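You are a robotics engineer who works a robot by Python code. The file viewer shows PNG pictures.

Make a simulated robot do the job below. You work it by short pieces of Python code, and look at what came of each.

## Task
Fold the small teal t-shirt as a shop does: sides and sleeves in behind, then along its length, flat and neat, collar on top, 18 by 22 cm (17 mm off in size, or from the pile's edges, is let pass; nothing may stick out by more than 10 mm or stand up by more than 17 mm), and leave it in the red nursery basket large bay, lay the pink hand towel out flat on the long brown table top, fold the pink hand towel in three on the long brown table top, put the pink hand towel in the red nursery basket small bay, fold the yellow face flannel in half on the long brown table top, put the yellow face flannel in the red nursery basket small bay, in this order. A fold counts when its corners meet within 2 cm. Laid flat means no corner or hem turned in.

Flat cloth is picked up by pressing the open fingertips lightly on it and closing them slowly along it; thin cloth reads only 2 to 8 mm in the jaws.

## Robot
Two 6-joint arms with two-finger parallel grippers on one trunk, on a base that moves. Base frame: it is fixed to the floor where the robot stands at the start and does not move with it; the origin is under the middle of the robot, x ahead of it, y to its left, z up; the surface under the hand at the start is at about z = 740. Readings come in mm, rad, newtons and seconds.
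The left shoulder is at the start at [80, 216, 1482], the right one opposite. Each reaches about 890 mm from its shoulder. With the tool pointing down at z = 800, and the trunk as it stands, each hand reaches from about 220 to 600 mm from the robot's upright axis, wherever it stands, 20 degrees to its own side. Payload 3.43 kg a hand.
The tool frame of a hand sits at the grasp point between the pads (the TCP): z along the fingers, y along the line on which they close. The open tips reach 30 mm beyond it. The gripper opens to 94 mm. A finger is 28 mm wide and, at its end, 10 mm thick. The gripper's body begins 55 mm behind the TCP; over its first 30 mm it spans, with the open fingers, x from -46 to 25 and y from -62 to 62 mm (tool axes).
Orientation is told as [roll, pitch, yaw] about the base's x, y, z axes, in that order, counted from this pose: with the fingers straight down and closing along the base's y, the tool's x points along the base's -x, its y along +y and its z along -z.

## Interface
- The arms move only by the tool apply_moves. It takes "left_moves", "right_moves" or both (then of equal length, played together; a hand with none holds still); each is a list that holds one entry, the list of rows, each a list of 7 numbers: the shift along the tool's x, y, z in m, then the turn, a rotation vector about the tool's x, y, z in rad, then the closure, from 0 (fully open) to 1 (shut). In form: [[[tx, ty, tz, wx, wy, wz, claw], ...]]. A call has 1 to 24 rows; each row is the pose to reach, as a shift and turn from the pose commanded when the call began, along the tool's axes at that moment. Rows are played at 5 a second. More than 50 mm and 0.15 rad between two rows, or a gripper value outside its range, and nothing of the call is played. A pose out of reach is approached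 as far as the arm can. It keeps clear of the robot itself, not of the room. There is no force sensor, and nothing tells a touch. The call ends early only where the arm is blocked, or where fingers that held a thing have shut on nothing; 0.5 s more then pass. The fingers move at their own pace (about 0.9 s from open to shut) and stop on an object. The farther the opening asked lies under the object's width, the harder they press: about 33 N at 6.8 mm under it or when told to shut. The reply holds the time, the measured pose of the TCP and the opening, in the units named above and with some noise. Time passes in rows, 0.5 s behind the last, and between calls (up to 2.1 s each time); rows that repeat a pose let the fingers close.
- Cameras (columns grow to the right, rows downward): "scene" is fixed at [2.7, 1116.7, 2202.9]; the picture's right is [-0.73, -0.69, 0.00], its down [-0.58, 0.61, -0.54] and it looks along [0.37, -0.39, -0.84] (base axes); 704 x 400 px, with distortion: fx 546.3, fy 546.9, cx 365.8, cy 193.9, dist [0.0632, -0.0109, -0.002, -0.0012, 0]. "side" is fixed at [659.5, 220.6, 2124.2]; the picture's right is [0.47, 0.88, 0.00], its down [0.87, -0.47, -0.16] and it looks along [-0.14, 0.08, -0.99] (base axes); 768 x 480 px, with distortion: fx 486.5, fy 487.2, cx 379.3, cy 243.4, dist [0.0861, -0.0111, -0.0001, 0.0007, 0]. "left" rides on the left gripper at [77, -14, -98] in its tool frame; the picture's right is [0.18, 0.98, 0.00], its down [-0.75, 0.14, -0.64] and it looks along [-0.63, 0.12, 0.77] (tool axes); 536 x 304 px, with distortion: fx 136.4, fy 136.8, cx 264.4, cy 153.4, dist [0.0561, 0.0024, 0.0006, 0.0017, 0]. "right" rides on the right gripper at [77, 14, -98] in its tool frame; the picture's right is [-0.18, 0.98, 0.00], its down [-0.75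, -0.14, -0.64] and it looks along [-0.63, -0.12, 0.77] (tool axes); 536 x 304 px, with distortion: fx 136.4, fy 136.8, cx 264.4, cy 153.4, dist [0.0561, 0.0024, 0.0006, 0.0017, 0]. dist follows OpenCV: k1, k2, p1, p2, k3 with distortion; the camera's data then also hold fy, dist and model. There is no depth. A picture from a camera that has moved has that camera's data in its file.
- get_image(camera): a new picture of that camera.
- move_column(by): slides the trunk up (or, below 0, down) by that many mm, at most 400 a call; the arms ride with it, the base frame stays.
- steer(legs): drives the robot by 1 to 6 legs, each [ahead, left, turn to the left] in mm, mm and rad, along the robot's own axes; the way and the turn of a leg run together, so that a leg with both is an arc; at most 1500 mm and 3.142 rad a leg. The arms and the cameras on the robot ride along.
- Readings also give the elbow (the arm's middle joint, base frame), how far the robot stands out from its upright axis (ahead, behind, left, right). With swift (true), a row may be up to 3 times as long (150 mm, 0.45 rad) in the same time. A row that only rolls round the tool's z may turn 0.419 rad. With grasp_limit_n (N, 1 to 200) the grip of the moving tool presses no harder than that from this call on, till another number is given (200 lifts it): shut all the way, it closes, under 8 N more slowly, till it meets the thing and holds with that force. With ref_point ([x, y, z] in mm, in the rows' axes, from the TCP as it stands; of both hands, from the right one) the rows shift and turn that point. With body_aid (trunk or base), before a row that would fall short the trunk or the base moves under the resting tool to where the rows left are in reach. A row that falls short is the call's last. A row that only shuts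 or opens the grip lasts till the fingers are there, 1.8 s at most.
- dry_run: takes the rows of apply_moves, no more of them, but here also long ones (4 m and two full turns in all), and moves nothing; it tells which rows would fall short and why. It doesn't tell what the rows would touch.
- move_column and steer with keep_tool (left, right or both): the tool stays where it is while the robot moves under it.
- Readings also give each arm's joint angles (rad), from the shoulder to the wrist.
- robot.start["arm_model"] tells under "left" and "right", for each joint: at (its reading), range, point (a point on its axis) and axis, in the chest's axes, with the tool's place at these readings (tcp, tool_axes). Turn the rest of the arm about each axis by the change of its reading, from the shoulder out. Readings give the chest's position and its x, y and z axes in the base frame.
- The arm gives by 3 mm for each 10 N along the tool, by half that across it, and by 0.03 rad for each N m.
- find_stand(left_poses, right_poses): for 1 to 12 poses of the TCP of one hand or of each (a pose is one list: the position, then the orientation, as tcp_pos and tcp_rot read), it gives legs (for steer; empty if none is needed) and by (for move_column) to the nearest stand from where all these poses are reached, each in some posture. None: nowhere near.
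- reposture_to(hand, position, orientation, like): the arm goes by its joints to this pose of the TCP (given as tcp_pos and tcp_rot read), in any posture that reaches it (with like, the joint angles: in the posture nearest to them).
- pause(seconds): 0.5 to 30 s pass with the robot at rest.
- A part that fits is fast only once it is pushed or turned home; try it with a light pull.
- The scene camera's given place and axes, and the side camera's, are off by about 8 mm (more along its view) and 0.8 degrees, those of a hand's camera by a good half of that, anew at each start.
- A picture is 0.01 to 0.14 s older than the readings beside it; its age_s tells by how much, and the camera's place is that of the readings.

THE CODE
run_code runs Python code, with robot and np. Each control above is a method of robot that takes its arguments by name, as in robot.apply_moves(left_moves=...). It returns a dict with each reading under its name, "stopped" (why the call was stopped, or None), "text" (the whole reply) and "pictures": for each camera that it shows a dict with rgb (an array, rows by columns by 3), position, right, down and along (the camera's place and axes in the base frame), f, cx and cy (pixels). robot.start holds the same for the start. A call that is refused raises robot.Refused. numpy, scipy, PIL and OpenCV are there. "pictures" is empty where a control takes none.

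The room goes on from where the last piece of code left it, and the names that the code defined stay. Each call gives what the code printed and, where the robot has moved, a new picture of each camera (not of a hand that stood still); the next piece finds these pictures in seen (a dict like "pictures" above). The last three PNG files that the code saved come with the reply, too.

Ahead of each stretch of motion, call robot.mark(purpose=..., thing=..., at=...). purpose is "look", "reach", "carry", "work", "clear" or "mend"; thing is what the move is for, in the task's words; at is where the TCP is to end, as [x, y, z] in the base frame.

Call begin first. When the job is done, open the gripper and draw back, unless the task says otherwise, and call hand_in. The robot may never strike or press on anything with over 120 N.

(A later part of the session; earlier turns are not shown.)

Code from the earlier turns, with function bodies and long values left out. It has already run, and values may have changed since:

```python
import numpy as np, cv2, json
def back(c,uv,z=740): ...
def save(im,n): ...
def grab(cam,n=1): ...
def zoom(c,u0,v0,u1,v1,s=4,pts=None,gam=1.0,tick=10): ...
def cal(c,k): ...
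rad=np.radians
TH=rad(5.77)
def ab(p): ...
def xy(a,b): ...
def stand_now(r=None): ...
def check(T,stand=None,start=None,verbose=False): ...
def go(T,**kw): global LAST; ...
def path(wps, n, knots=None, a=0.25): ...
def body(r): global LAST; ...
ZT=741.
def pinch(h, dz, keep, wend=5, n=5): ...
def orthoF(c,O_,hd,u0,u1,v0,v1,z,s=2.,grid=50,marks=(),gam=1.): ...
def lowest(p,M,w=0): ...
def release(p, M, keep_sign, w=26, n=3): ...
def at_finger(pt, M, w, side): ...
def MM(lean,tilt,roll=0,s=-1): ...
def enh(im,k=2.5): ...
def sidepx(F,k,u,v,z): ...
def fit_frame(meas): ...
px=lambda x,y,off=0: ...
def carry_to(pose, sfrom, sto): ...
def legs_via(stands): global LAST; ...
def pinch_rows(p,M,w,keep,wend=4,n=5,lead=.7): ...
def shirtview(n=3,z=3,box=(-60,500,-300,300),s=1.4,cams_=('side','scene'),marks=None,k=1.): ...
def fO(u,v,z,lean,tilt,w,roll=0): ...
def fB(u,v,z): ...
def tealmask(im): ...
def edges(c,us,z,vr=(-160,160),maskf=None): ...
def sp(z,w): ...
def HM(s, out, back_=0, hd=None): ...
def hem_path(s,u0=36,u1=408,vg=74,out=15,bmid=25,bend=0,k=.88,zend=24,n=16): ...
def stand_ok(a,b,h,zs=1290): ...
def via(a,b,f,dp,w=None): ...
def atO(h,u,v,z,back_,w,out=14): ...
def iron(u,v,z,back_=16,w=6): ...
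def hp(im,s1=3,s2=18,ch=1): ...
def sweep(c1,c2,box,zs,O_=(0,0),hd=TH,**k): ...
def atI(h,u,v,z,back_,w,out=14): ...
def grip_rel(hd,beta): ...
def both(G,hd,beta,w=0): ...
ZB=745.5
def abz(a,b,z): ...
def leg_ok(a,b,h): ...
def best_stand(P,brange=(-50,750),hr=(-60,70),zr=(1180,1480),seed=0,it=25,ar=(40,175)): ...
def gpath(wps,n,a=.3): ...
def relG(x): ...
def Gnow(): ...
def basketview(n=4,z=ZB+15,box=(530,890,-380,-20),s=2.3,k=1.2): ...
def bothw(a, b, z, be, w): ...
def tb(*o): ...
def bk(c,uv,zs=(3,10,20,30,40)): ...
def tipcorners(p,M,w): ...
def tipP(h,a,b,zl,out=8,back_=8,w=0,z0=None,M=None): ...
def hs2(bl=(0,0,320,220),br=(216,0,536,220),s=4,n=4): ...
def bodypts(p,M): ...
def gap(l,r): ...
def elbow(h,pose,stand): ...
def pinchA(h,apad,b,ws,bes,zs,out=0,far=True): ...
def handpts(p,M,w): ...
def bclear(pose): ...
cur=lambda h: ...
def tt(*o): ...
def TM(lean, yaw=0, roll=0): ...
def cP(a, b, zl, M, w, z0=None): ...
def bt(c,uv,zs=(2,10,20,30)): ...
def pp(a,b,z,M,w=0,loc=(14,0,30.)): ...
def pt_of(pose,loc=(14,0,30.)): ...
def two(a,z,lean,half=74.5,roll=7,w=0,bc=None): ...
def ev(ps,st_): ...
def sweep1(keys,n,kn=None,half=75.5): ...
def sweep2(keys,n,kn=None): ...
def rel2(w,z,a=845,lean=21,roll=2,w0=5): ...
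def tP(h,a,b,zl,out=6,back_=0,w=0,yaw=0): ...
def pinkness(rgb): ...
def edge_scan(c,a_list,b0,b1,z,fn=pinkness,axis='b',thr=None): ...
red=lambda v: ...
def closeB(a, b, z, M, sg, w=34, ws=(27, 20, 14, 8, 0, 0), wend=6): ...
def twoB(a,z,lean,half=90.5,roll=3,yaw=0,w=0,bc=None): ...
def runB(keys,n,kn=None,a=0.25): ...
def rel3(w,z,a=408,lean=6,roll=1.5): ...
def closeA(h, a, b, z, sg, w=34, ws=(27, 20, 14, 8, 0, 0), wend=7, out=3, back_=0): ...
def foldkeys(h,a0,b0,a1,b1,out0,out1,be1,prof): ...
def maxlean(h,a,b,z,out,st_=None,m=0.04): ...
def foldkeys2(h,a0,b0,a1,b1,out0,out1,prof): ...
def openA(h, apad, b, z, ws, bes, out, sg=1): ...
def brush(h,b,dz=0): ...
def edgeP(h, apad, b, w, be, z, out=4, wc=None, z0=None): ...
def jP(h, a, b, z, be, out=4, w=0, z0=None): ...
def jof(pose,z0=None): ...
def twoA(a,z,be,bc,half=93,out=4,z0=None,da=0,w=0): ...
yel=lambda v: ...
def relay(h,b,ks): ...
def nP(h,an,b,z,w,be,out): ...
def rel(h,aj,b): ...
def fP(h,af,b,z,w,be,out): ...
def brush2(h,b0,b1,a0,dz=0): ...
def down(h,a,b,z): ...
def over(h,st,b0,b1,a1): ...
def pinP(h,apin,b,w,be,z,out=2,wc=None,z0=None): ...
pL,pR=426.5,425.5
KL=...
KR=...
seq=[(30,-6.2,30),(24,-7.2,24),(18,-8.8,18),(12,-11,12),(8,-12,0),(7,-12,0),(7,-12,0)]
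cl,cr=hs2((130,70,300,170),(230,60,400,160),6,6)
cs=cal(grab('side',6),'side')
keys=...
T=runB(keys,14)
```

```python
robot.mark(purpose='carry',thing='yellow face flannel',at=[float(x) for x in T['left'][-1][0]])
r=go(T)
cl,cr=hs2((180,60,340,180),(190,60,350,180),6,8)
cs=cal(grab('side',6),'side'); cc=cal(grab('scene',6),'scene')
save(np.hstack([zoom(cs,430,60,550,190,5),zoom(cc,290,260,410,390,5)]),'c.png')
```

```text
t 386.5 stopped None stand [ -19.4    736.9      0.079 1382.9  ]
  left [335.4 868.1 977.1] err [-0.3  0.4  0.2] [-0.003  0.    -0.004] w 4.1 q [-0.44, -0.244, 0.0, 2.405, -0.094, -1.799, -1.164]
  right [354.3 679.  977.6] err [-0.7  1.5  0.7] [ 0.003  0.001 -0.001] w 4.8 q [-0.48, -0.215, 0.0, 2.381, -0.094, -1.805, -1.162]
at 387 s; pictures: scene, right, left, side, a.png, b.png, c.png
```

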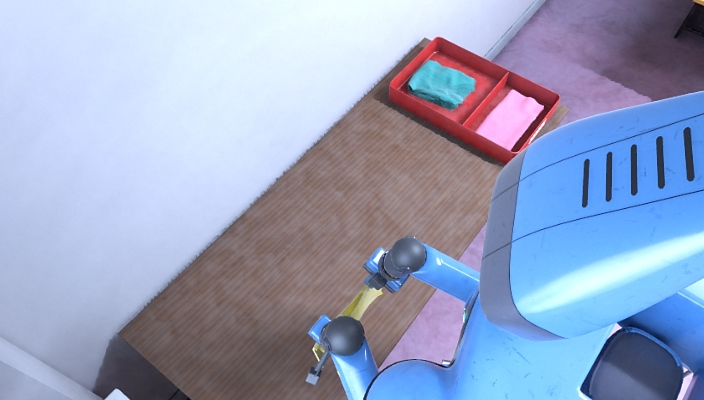

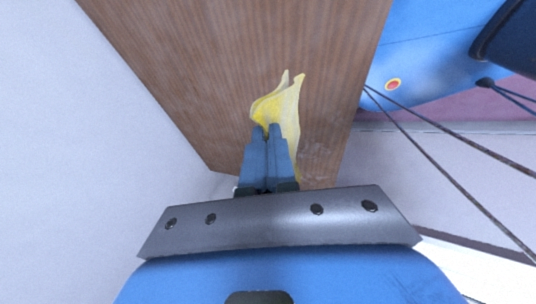

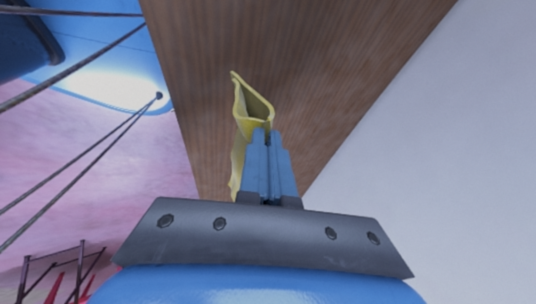

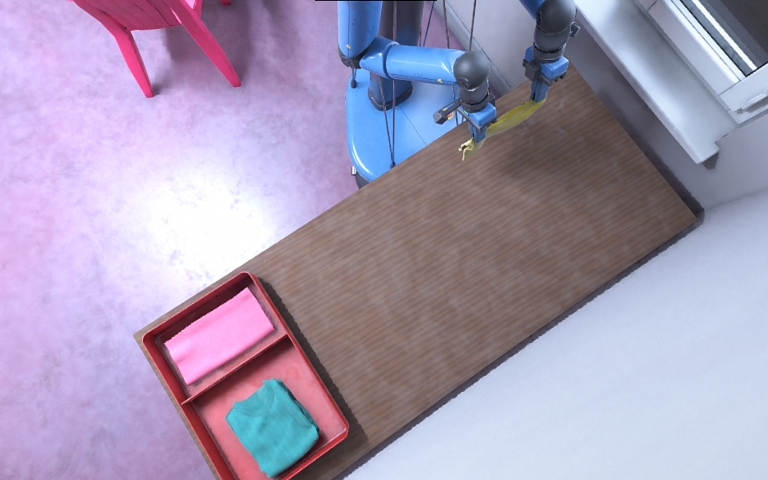

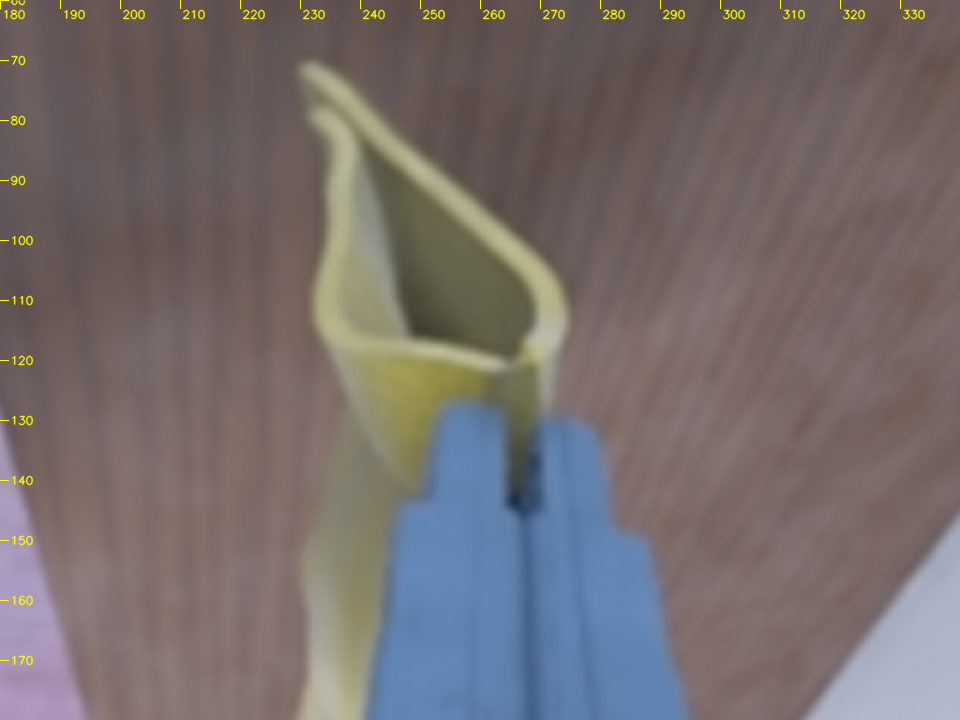

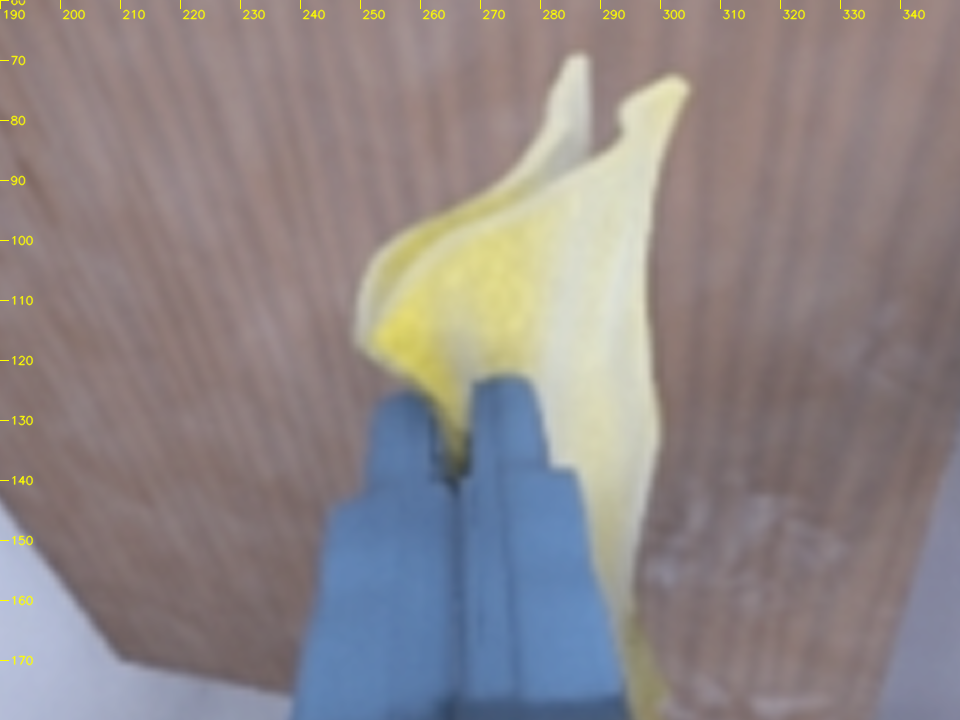

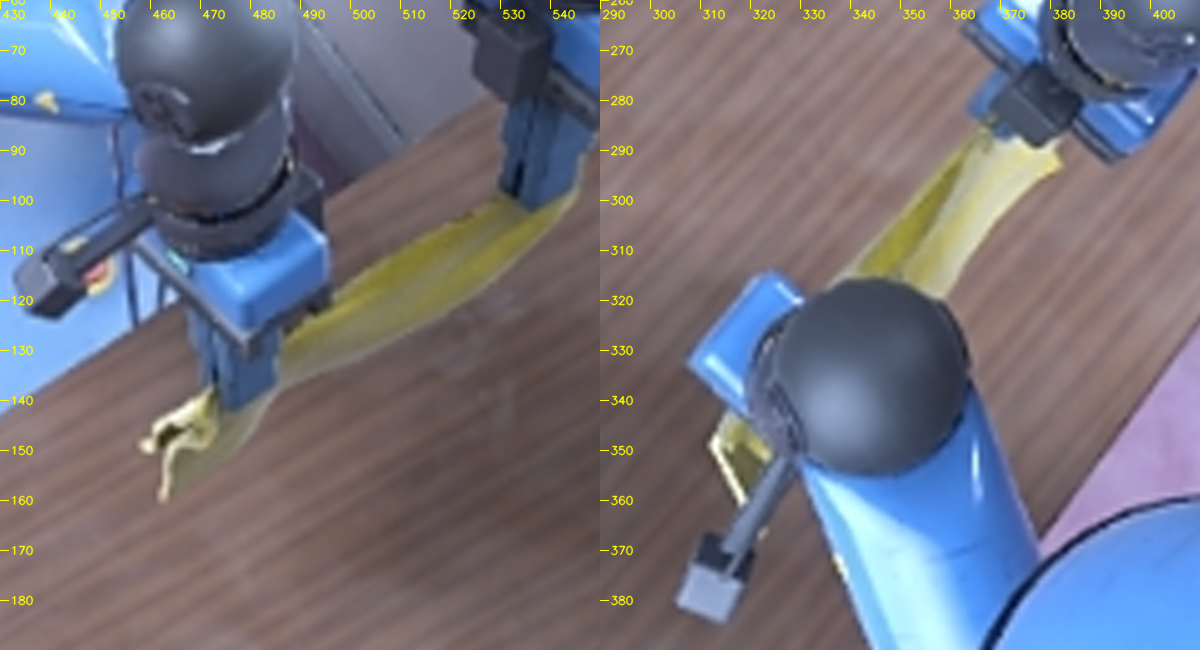

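```python
print('R far layer',tt((cr,(286.5,69)),(cs,(462.5,159.5))))
print('R near layer',tt((cr,(303.5,73.5)),(cs,(458.5,149.5))))
print('R near layer sc',tt((cr,(303.5,73.5)),(cc,(381,294))))
print('L far layer',tt((cl,(231,70.5)),(cc,(322,367))))
def rayb(c,uv,bs):
    p0=back(c,uv,ZT+0); p1=back(c,uv,ZT+200); A0=np.r_[ab(p0),0]; A1=np.r_[ab(p1),200]
    return [np.round(A0+(A1-A0)*(b-A0[1])/(A1[1]-A0[1])).tolist() for b in bs]
print('L far',rayb(cl,(231,70.5),(852,856,860,864)))
print('L near',rayb(cl,(232,79),(848,852,856,860,864)))
print('R far',rayb(cr,(286.5,69),(604,608,612,616,620)))
print('R near',rayb(cr,(303.5,73.5),(604,608,612,616,620)))
save(np.hstack([orthoF(cs,(0,0),TH,330,600,-390,-20,ZB+14,s=2),orthoF(cc,(0,0),TH,330,600,-390,-20,ZB+14,s=2)]),'a.png')
save(np.hstack([zoom(cs,450,130,490,170,14),zoom(cc,300,335,340,375,14)]),'b.png')
```

```text
R far layer ([436.6, 614.0], 98.0, [0.7, 0.3])
R near layer ([410.5, 616.3], 114.7, [0.0, 0.0])
R near layer sc ([411.6, 618.0], 109.1, [0.2, 0.1])
L far layer ([420.7, 853.5], 82.1, [0.2, 0.1])
Traceback (most recent call last):
  File "code233", line 8, in <module>
    print('L far',rayb(cl,(231,70.5),(852,856,860,864)))
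                  ~~~~^^^^^^^^^^^^^^^^^^^^^^^^^^^^^^^^^
  File "code233", line 6, in rayb
    p0=back(c,uv,ZT+0); p1=back(c,uv,ZT+200); A0=np.r_[ab(p0),0]; A1=np.r_[ab(p1),200]
                                                 ~~~~~^^^^^^^^^^
ValueError: all the input arrays must have same number of dimensions, but the array at index 0 has 2 dimension(s) and the array at index 1 has 1 dimension(s)
at 387 s; pictures: none, as the robot has not moved
```

```python
def rayb(c,uv,bs):
    p0=back(c,uv,ZT+0); p1=back(c,uv,ZT+200); A0=np.r_[np.ravel(ab(p0)),0]; A1=np.r_[np.ravel(ab(p1)),200]
    return [np.round(A0+(A1-A0)*(b-A0[1])/(A1[1]-A0[1])).tolist() for b in bs]
print('L far',rayb(cl,(231,70.5),(852,856,860,864)))
print('L near',rayb(cl,(232,79),(844,848,852,856,860,864)))
print('R far',rayb(cr,(286.5,69),(604,608,612,616,620)))
print('R near',rayb(cr,(303.5,73.5),(604,608,612,616,620)))
save(np.hstack([orthoF(cs,(0,0),TH,330,600,-390,-20,ZB+14,s=2),orthoF(cc,(0,0),TH,330,600,-390,-20,ZB+14,s=2)]),'a.png')
cc=cal(grab('scene',16),'scene')
save(np.hstack([zoom(cs,450,130,490,170,14),zoom(cc,300,335,340,375,14)]),'b.png')
```

```text
L far [[422.0, 852.0, 77.0], [419.0, 856.0, 92.0], [416.0, 860.0, 107.0], [413.0, 864.0, 122.0]]
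L near [[421.0, 844.0, 87.0], [419.0, 848.0, 100.0], [416.0, 852.0, 112.0], [414.0, 856.0, 125.0], [411.0, 860.0, 138.0], [409.0, 864.0, 150.0]]
R far [[427.0, 604.0, 133.0], [431.0, 608.0, 118.0], [435.0, 612.0, 103.0], [439.0, 616.0, 88.0], [443.0, 620.0, 72.0]]
R near [[404.0, 604.0, 156.0], [406.0, 608.0, 142.0], [408.0, 612.0, 129.0], [410.0, 616.0, 116.0], [413.0, 620.0, 102.0]]
at 387 s; pictures: a.png, b.png
```

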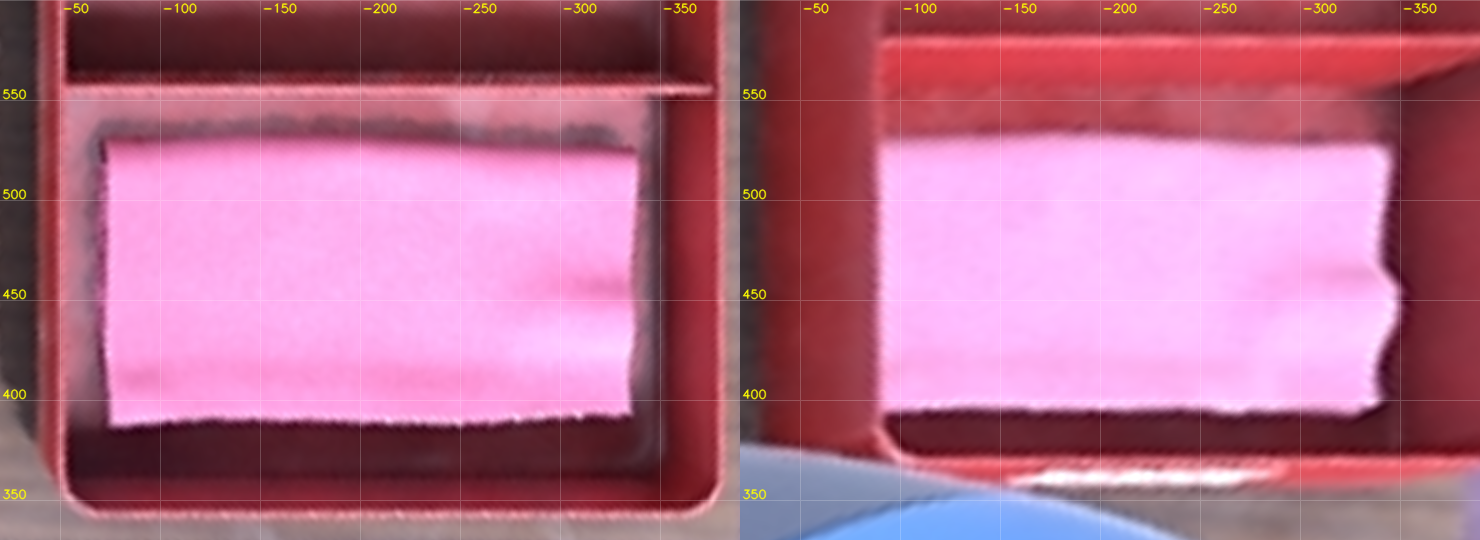

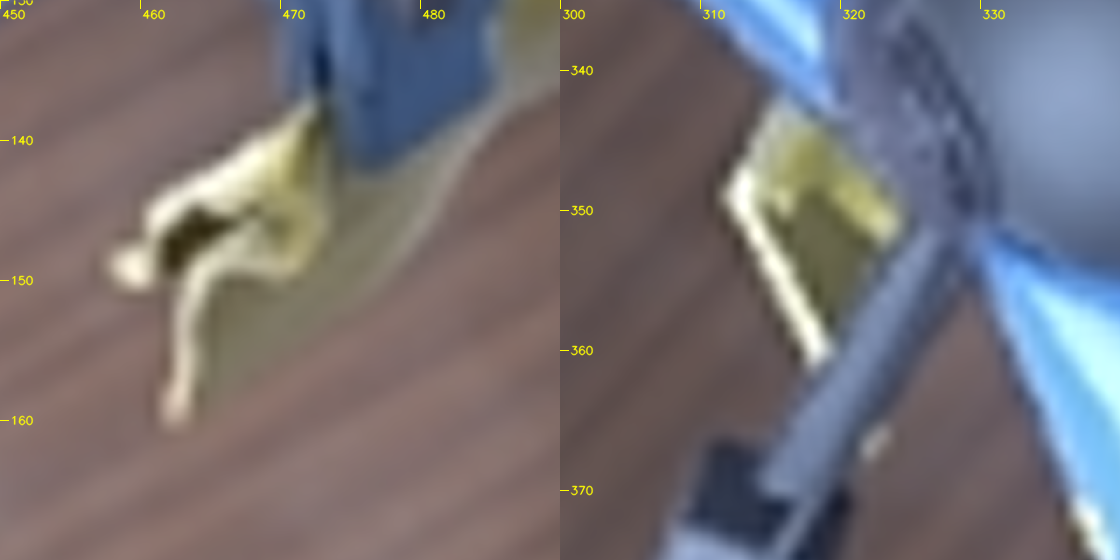

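```python
p=np.ravel(xy(20,-203)); st_to=(p[0],p[1],TH,stand_now()[3])
legs,trace=legs_via([(p[0],p[1],TH)])
print('leg clearance',leg_ok(20,-203,TH))
for h in ('left','right'): print(h,jof(carry_to(cur(h),stand_now(),st_to),ZB))
LD=[(390,153,36),(404,127,39),(430,110,37),(458,88,30),(484,58,18),(497,37,6),(502,26,-3)]
keys=[twoA(a,z,be,-204,half=93.5,out=4,z0=ZB) for a,z,be in LD]
for k,e in zip(keys,ev(keys,st_to)): print(e,bclear(k[0]),bclear(k[1]))
```

```text
legs [[-24.45, -938.46, 0.02]] cord clearance 145 a range 20.0 53.0
leg clearance 57.32282928656991
left [ 395.091 -102.332  203.5  ]
right [ 399.209 -289.287  203.5  ]
(0.27, 61, [-0.61, -0.47, 2.3, -0.3, -1.27, -0.98]) 77.3 77.3
(0.37, 61, [-0.6, -0.47, 2.19, -0.33, -1.12, -0.95]) 60.8 60.8
(0.46, 61, [-0.51, -0.39, 2.1, -0.26, -1.12, -1.04]) 59.7 55.5
(0.58, 61, [-0.42, -0.26, 1.98, -0.15, -1.22, -1.16]) 52.3 47.4
(0.62, 61, [-0.33, -0.07, 1.79, -0.03, -1.39, -1.25]) 49.8 44.8
(0.47, 61, [-0.28, 0.09, 1.57, 0.04, -1.54, -1.29]) 44.1 43.8
(0.38, 61, [-0.25, 0.2, 1.39, 0.08, -1.63, -1.31]) 34.9 34.9
at 387 s; pictures: none, as the robot has not moved
```

```python
k=twoA(430,226,36,734,half=93.5,out=4,z0=ZT,da=-2)
T=runB([k],4); check(T)
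robot.mark(purpose='carry',thing='yellow face flannel',at=[float(x) for x in carry_to(k[0],stand_now(),st_to)[0]])
r=go(T)
legs,trace=legs_via([(p[0],p[1],TH)])
r=robot.steer(legs=legs); body(r)
print(r['stopped'], jof(cur('left'),ZB), jof(cur('right'),ZB))
cl,cr=hs2((170,50,330,170),(200,50,360,170),6,8)
cs=cal(grab('side',8),'side'); cc=cal(grab('scene',8),'scene')
save(np.hstack([zoom(cs,130,250,280,400,4.5),zoom(cc,450,60,600,210,4.5)]),'c.png')
```

```text
rows 4 margin {'left': 0.08, 'right': 0.1} clear 61 step 5.1 0.075
t 388.4 stopped None stand [ -19.7    736.8      0.079 1382.9  ]
  left [328.2 867.1 991.9] err [-0.7  0.   0.7] [-0.003 -0.001 -0.002] w 4.1 q [-0.572, -0.407, 0.0, 2.485, -0.272, -1.503, -1.063]
  right [343.8 678.2 992.2] err [-0.3  1.8  1. ] [ 0.002  0.007 -0.   ] w 4.8 q [-0.611, -0.38, 0.0, 2.471, -0.267, -1.52, -1.07]
legs [[-24.14, -938.39, 0.02]] cord clearance 145 a range 20.0 52.0
t 394.4 stopped None stand [  24.5   -179.1      0.071 1382.9  ]
  left [373.3 -51.1 991.9] err [0. 0. 0.] [0. 0. 0.] w 4.1 q [-0.567, -0.407, 0.0, 2.485, -0.269, -1.503, -1.066]
  right [ 387.3 -240.5  992.2] err [0. 0. 0.] [0. 0. 0.] w 4.8 q [-0.614, -0.38, 0.0, 2.47, -0.271, -1.518, -1.068]
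[24.4, -175.8, 0.071] [-714.0, 126.0]
None [383.801 -90.728 222.169] [ 378.653 -276.235  222.409]
at 394 s; pictures: scene, right, left, side, a.png, b.png, c.png
```

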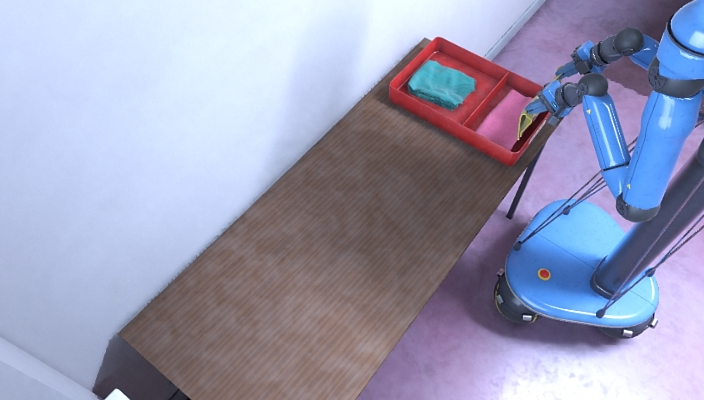

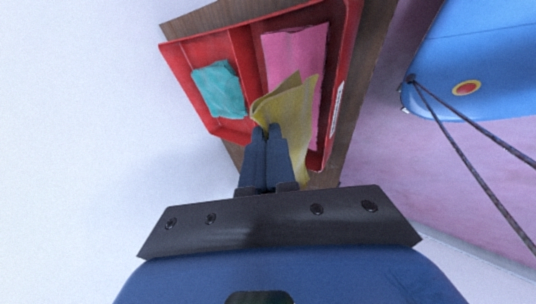

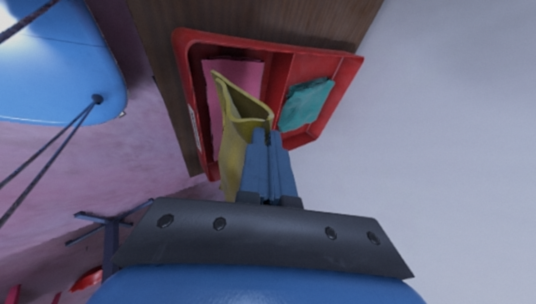

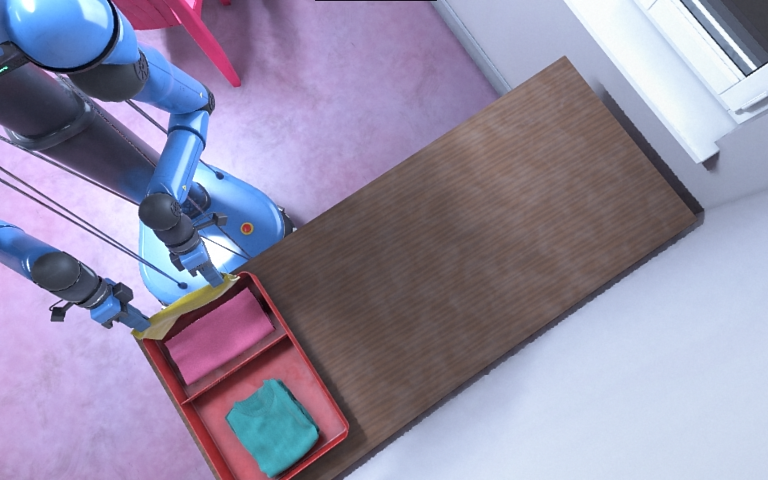

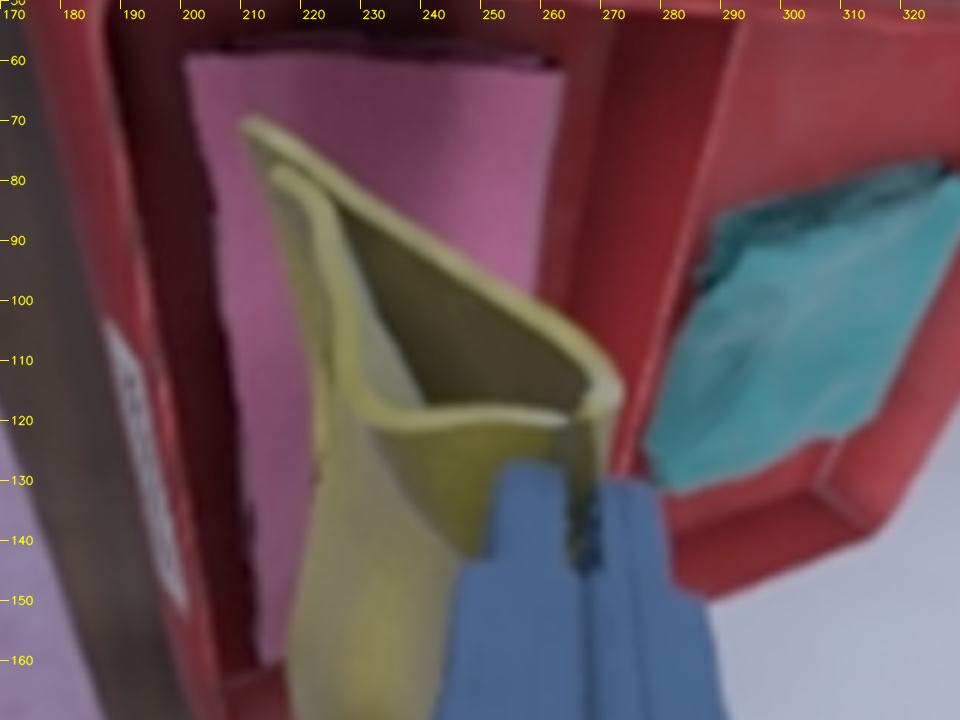

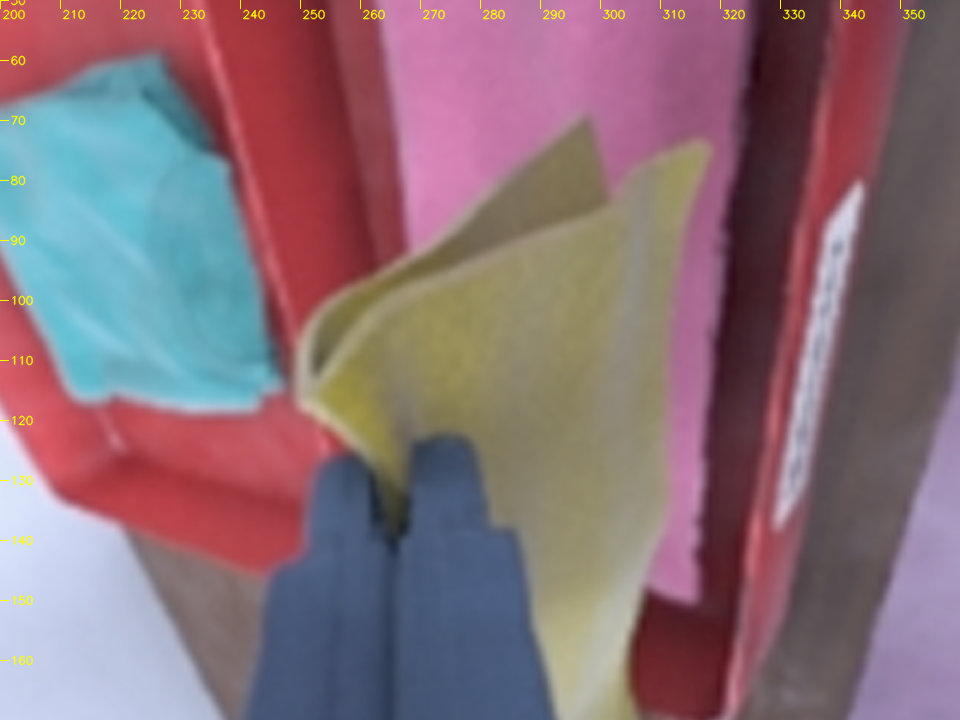

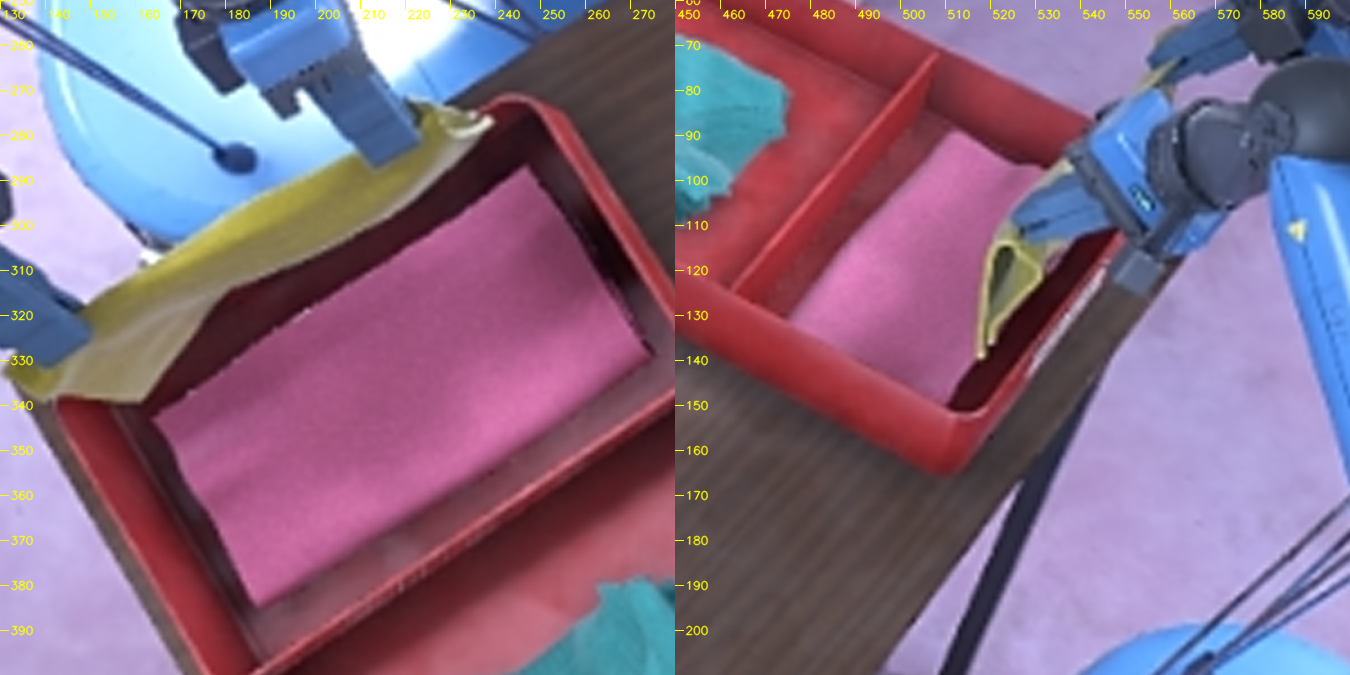

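```python
save(np.hstack([zoom(cc,508,108,538,143,18),zoom(cs,215,262,250,297,18)]),'a.png')
save(zoom(cs,110,295,190,350,11),'b.png')
print('L far',tb((cl,(211,70)),(cc,(518,139.5))), tb((cl,(211,70)),(cs,(239,277.5))), tb((cc,(518,139.5)),(cs,(239,277.5))))
print('L near',tb((cl,(215.5,78.5)),(cc,(520,136.5))))
print('R far',tb((cr,(298,69.5)),(cs,(161.5,339.5))))
print('towel corners L',bk(cl,(201,59.5),(10,14,18)),bk(cl,(264,62),(10,14,18)))
```

```text
L far (array([373.9, -61.6]), np.float64(112.9), [np.float64(1.2), np.float64(0.4)]) (array([375.3, -63.9]), np.float64(105.0), [np.float64(0.3), np.float64(0.1)]) (array([376.1, -63.6]), np.float64(111.0), [np.float64(0.2), np.float64(0.2)])
L near (array([373.5, -66.8]), np.float64(124.2), [np.float64(0.3), np.float64(0.1)])
R far (array([ 400.9, -302.4]), np.float64(104.8), [np.float64(0.9), np.float64(0.5)])
towel corners L [(10, ([393, -76],)), (14, ([391, -75],)), (18, ([390, -75],))] [(10, ([529, -74],)), (14, ([526, -73],)), (18, ([523, -72],))]
at 394 s; pictures: a.png, b.png
```

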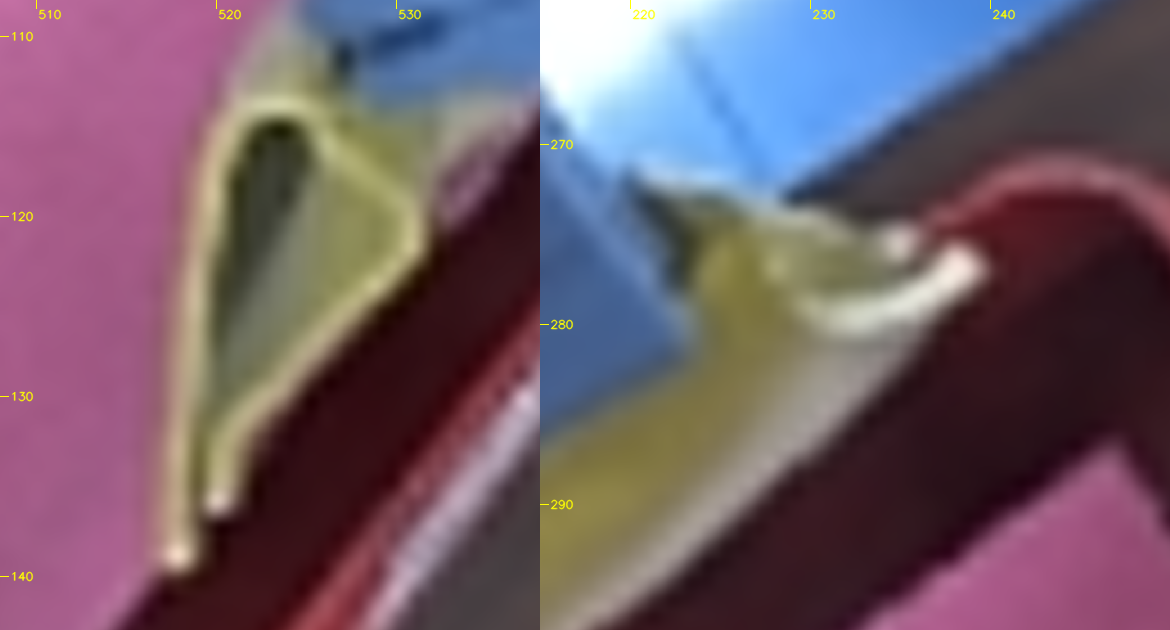

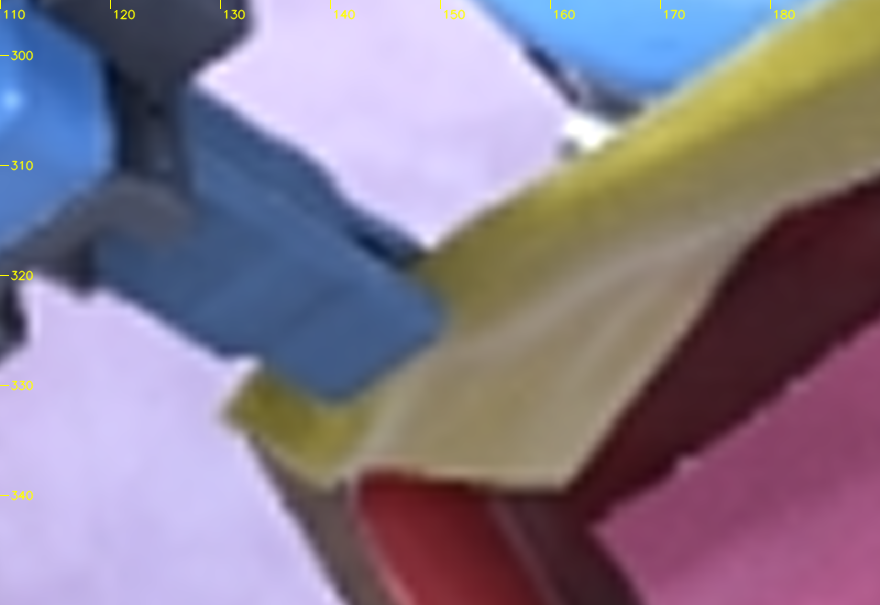

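```python
print('R near',rayb(cr,(317.5,73.5),(-296,-300,-304)))
LD=[(383,172,41,-4),(388,137,42,-5),(412,123,40,-4),(439,112,36,-2),(455,99,33,-1)]
keys=[twoA(a,z,be,-204.5,half=93.5,out=4,z0=ZB,da=da) for a,z,be,da in LD]
T=runB(keys,13); check(T)
print(min(min(bclear(p) for p in T[h]) for h in T))
for p_ in T['right']: print(np.round(jof(p_,ZB),0),end=' ')
```

```text
R near [[372.0, -296.0, 110.0], [367.0, -300.0, 123.0], [363.0, -304.0, 135.0]]
rows 13 margin {'left': 0.1, 'right': 0.1} clear 61 step 17.1 0.037
50.1
[ 379. -280.  217.] [ 378. -286.  207.] [ 378. -293.  194.] [ 379. -297.  179.] [ 379. -298.  164.] [ 381. -298.  147.] [ 384. -298.  135.] [ 398. -298.  127.] [ 413. -298.  121.] [ 427. -298.  116.] [ 441. -298.  110.] [ 449. -298.  103.] [ 454. -298.   99.]
at 394 s; pictures: none, as the robot has not moved
```

```python
robot.mark(purpose='carry',thing='yellow face flannel',at=[float(x) for x in twoA(504,26,-3,-204.5,half=93.5,z0=ZB)[0][0]])
r=go(T)
cl,cr=hs2((130,50,310,185),(220,50,400,185),5,8)
cs=cal(grab('side',8),'side'); cc=cal(grab('scene',8),'scene')
save(np.hstack([zoom(cs,130,250,280,400,4.5),zoom(cc,450,60,600,210,4.5)]),'c.png')
```

```text
t 397.5 stopped None stand [  24.2   -180.1      0.071 1382.9  ]
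  left [448.2 -65.4 870.9] err [-0.2 -1.2  1.3] [-0.002 -0.004 -0.003] w 4.1 q [-0.464, -0.246, 0.0, 1.993, -0.209, -1.201, -1.08]
  right [ 465.4 -254.9  870. ] err [-0.3 -0.3  0.4] [ 0.001 -0.004 -0.001] w 4.8 q [-0.361, -0.265, 0.0, 2.007, -0.122, -1.171, -1.243]
at 397 s; pictures: scene, right, left, side, a.png, b.png, c.png
```

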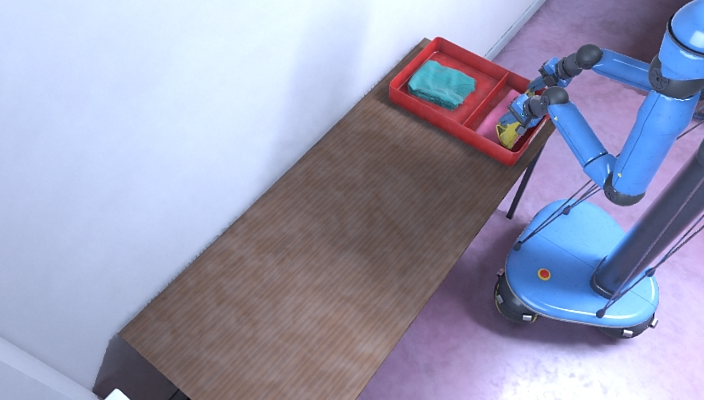

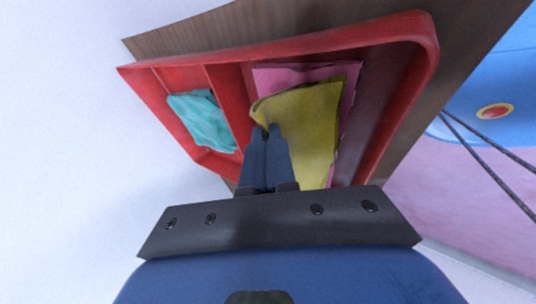

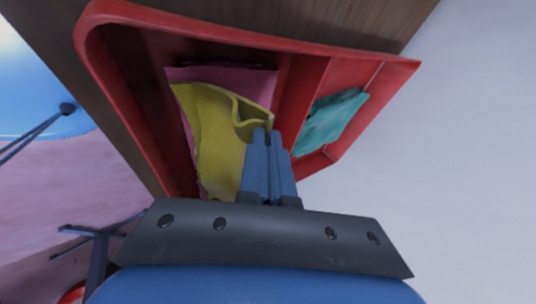

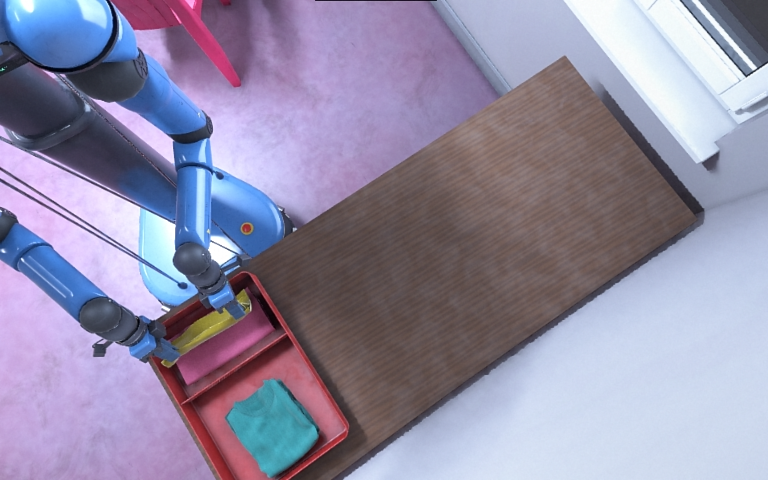

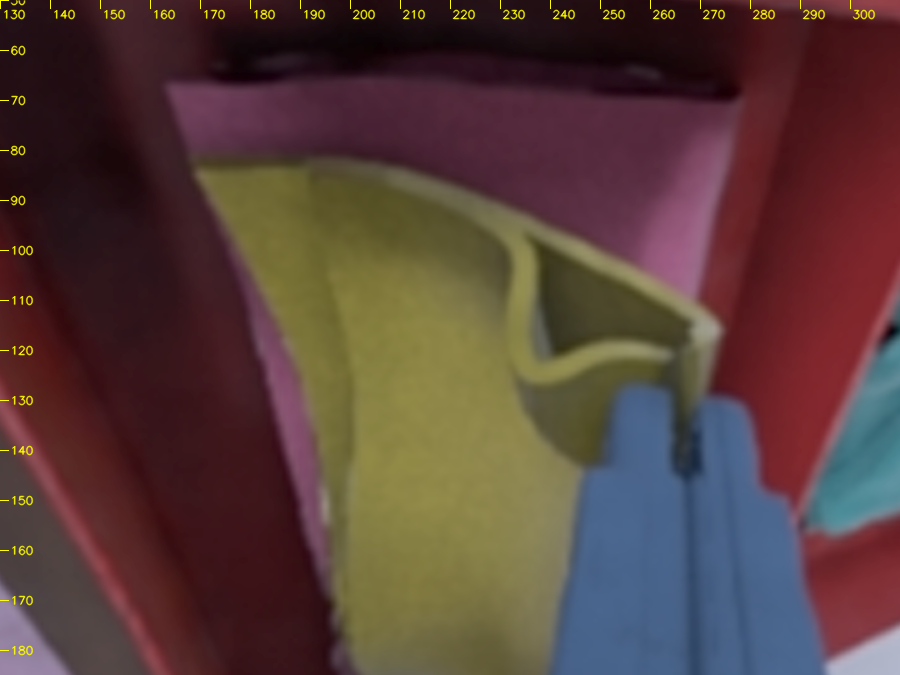

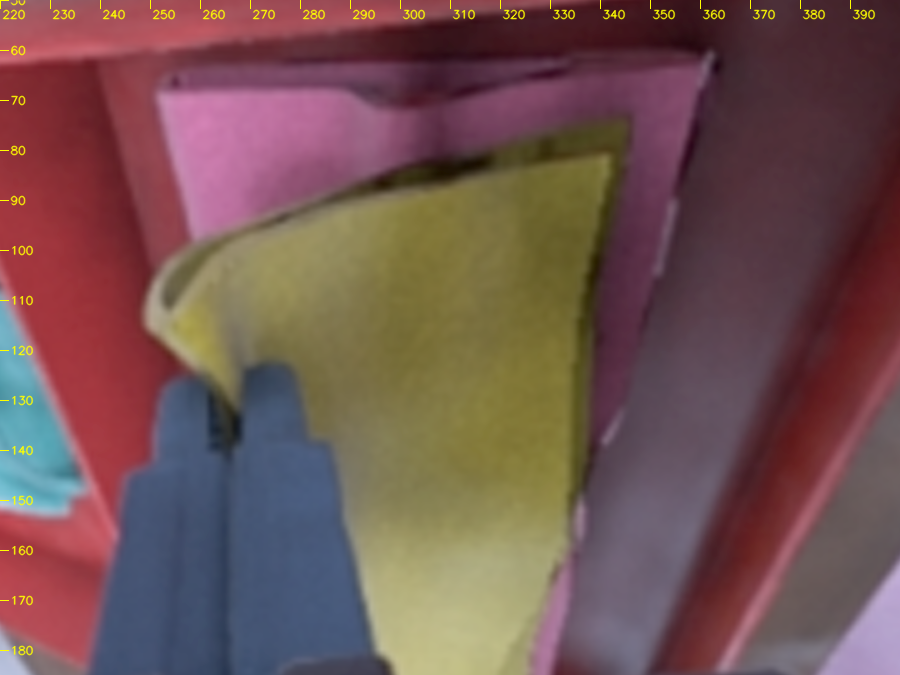

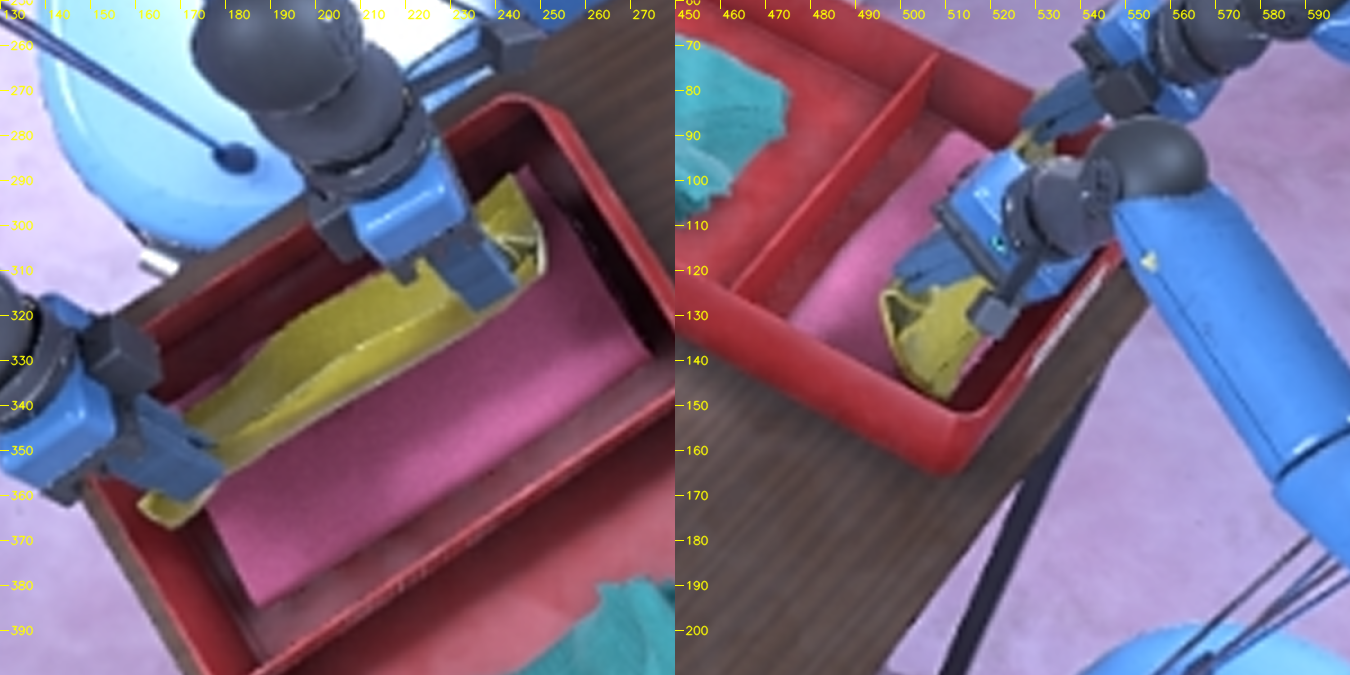

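```python
cl=cal(grab('left',16),'left'); cc=cal(grab('scene',16),'scene'); cs=cal(grab('side',16),'side')
print('L low',bk(cl,(168.5,82),(16,19,22)),tb((cl,(168.5,82)),(cs,(243.7,289))))
print('L top',bk(cl,(191.5,83),(20,24,28,32)))
for uv in [(188,120),(194,145),(197,170)]: print('L low edge',bk(cl,uv,(18,)))
for uv in [(199,120),(200.5,145),(199,170)]: print('L top edge',bk(cl,uv,(24,)))
print('R low',bk(cr,(346,73.5),(16,19,22)))
print('R top',bk(cr,(342.5,81),(20,24,28)))
print('L bulge',tb((cl,(235,124)),(cc,(501.5,129))),'L merge',tb((cl,(232,96)),(cc,(499.5,136))))
save(np.hstack([zoom(cc,490,118,522,153,18),zoom(cs,228,282,260,317,18)]),'a.png')
save(zoom(cl,160,70,280,190,7,gam=0.7),'b.png')
```

```text
L low [(16, ([391, -88],)), (19, ([391, -87],)), (22, ([390, -86],))] (array([390.6, -83.8]), np.float64(26.6), [np.float64(0.8), np.float64(0.3)])
L top [(20, ([410, -87],)), (24, ([409, -86],)), (28, ([409, -84],)), (32, ([408, -83],))]
L low edge [(18, ([399, -130],))]
L low edge [(18, ([399, -171],))]
L low edge [(18, ([396, -226],))]
L top edge [(24, ([410, -128],))]
L top edge [(24, ([407, -168],))]
L top edge [(24, ([398, -221],))]
R low [(16, ([404, -327],)), (19, ([403, -328],)), (22, ([403, -329],))]
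R top [(20, ([405, -321],)), (24, ([404, -323],)), (28, ([404, -324],))]
L bulge (array([ 458.4, -142.6]), np.float64(26.4), [np.float64(1.1), np.float64(0.5)]) L merge (array([440.9, -87.4]), np.float64(55.3), [np.float64(1.8), np.float64(0.5)])
at 397 s; pictures: a.png, b.png
```

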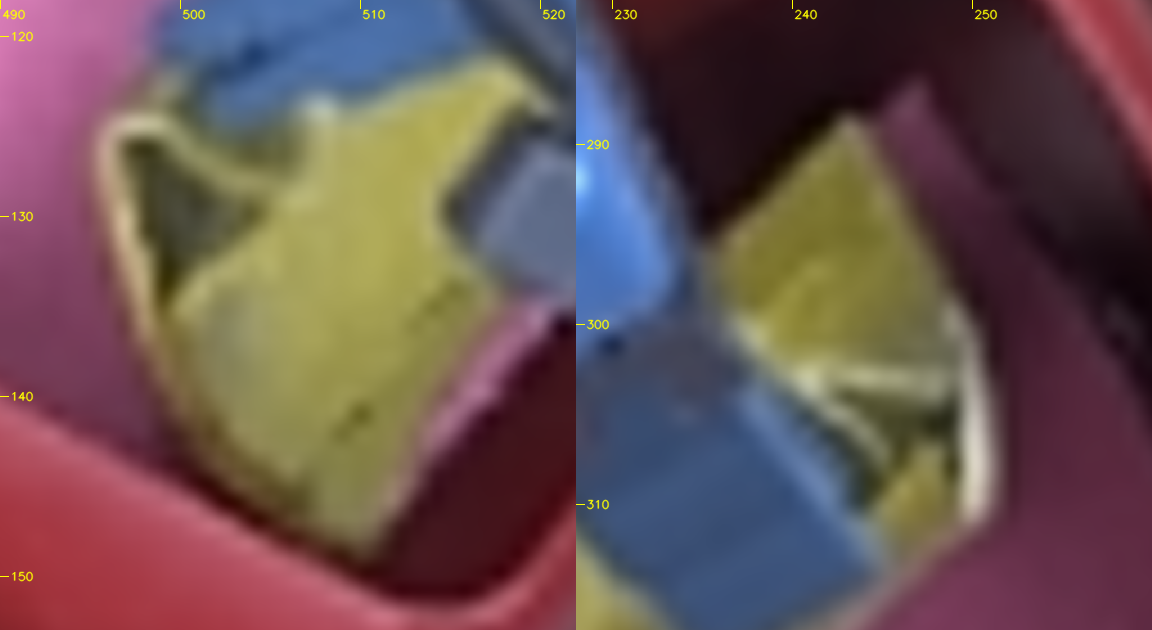

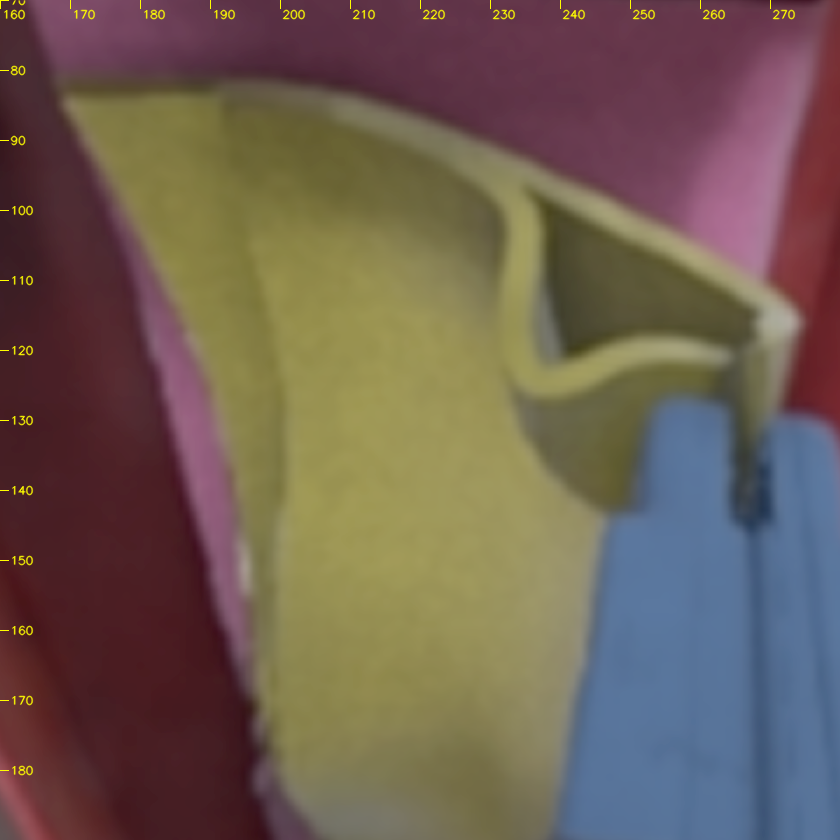

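```python
LD=[(468,86,27,-1),(489,60,16,-0.5),(500,39,5,0),(505,27,-3,0)]
keys=[twoA(a,z,be,-204.5,half=93.5,out=4,z0=ZB,da=da) for a,z,be,da in LD]
T=runB(keys,10); check(T)
print(min(min(bclear(p) for p in T[h]) for h in T))
robot.mark(purpose='carry',thing='yellow face flannel',at=[float(x) for x in keys[-1][0][0]])
r=go(T)
cl,cr=hs2((120,50,300,185),(230,50,410,185),5,12)
cs=cal(grab('side',8),'side'); cc=cal(grab('scene',8),'scene')
save(np.vstack([orthoF(cs,(0,0),TH,370,560,-370,-40,ZB+20,s=2.8),np.hstack([orthoF(cl,(0,0),TH,370,560,-205,-40,ZB+20,s=2.8,grid=20,gam=0.7),orthoF(cr,(0,0),TH,370,560,-370,-205,ZB+20,s=2.8,grid=20,gam=0.7)])[:,:924]]),'c.png')
```

```text
rows 10 margin {'left': 0.4, 'right': 0.39} clear 61 step 14.1 0.073
31.9
t 399.7 stopped None stand [  24.8   -180.1      0.071 1382.9  ]
  left [515.9 -58.6 803.7] err [ 1.  -1.2  1.3] [-0.003 -0.002 -0.001] w 4.1 q [-0.26, 0.25, 0.0, 1.335, 0.084, -1.611, -1.279]
  right [ 534.4 -247.4  802.7] err [0.2 0.2 0.3] [ 0.001 -0.003 -0.   ] w 4.8 q [-0.223, 0.255, 0.0, 1.325, 0.077, -1.613, -1.375]
at 400 s; pictures: scene, right, left, side, a.png, b.png, c.png
```

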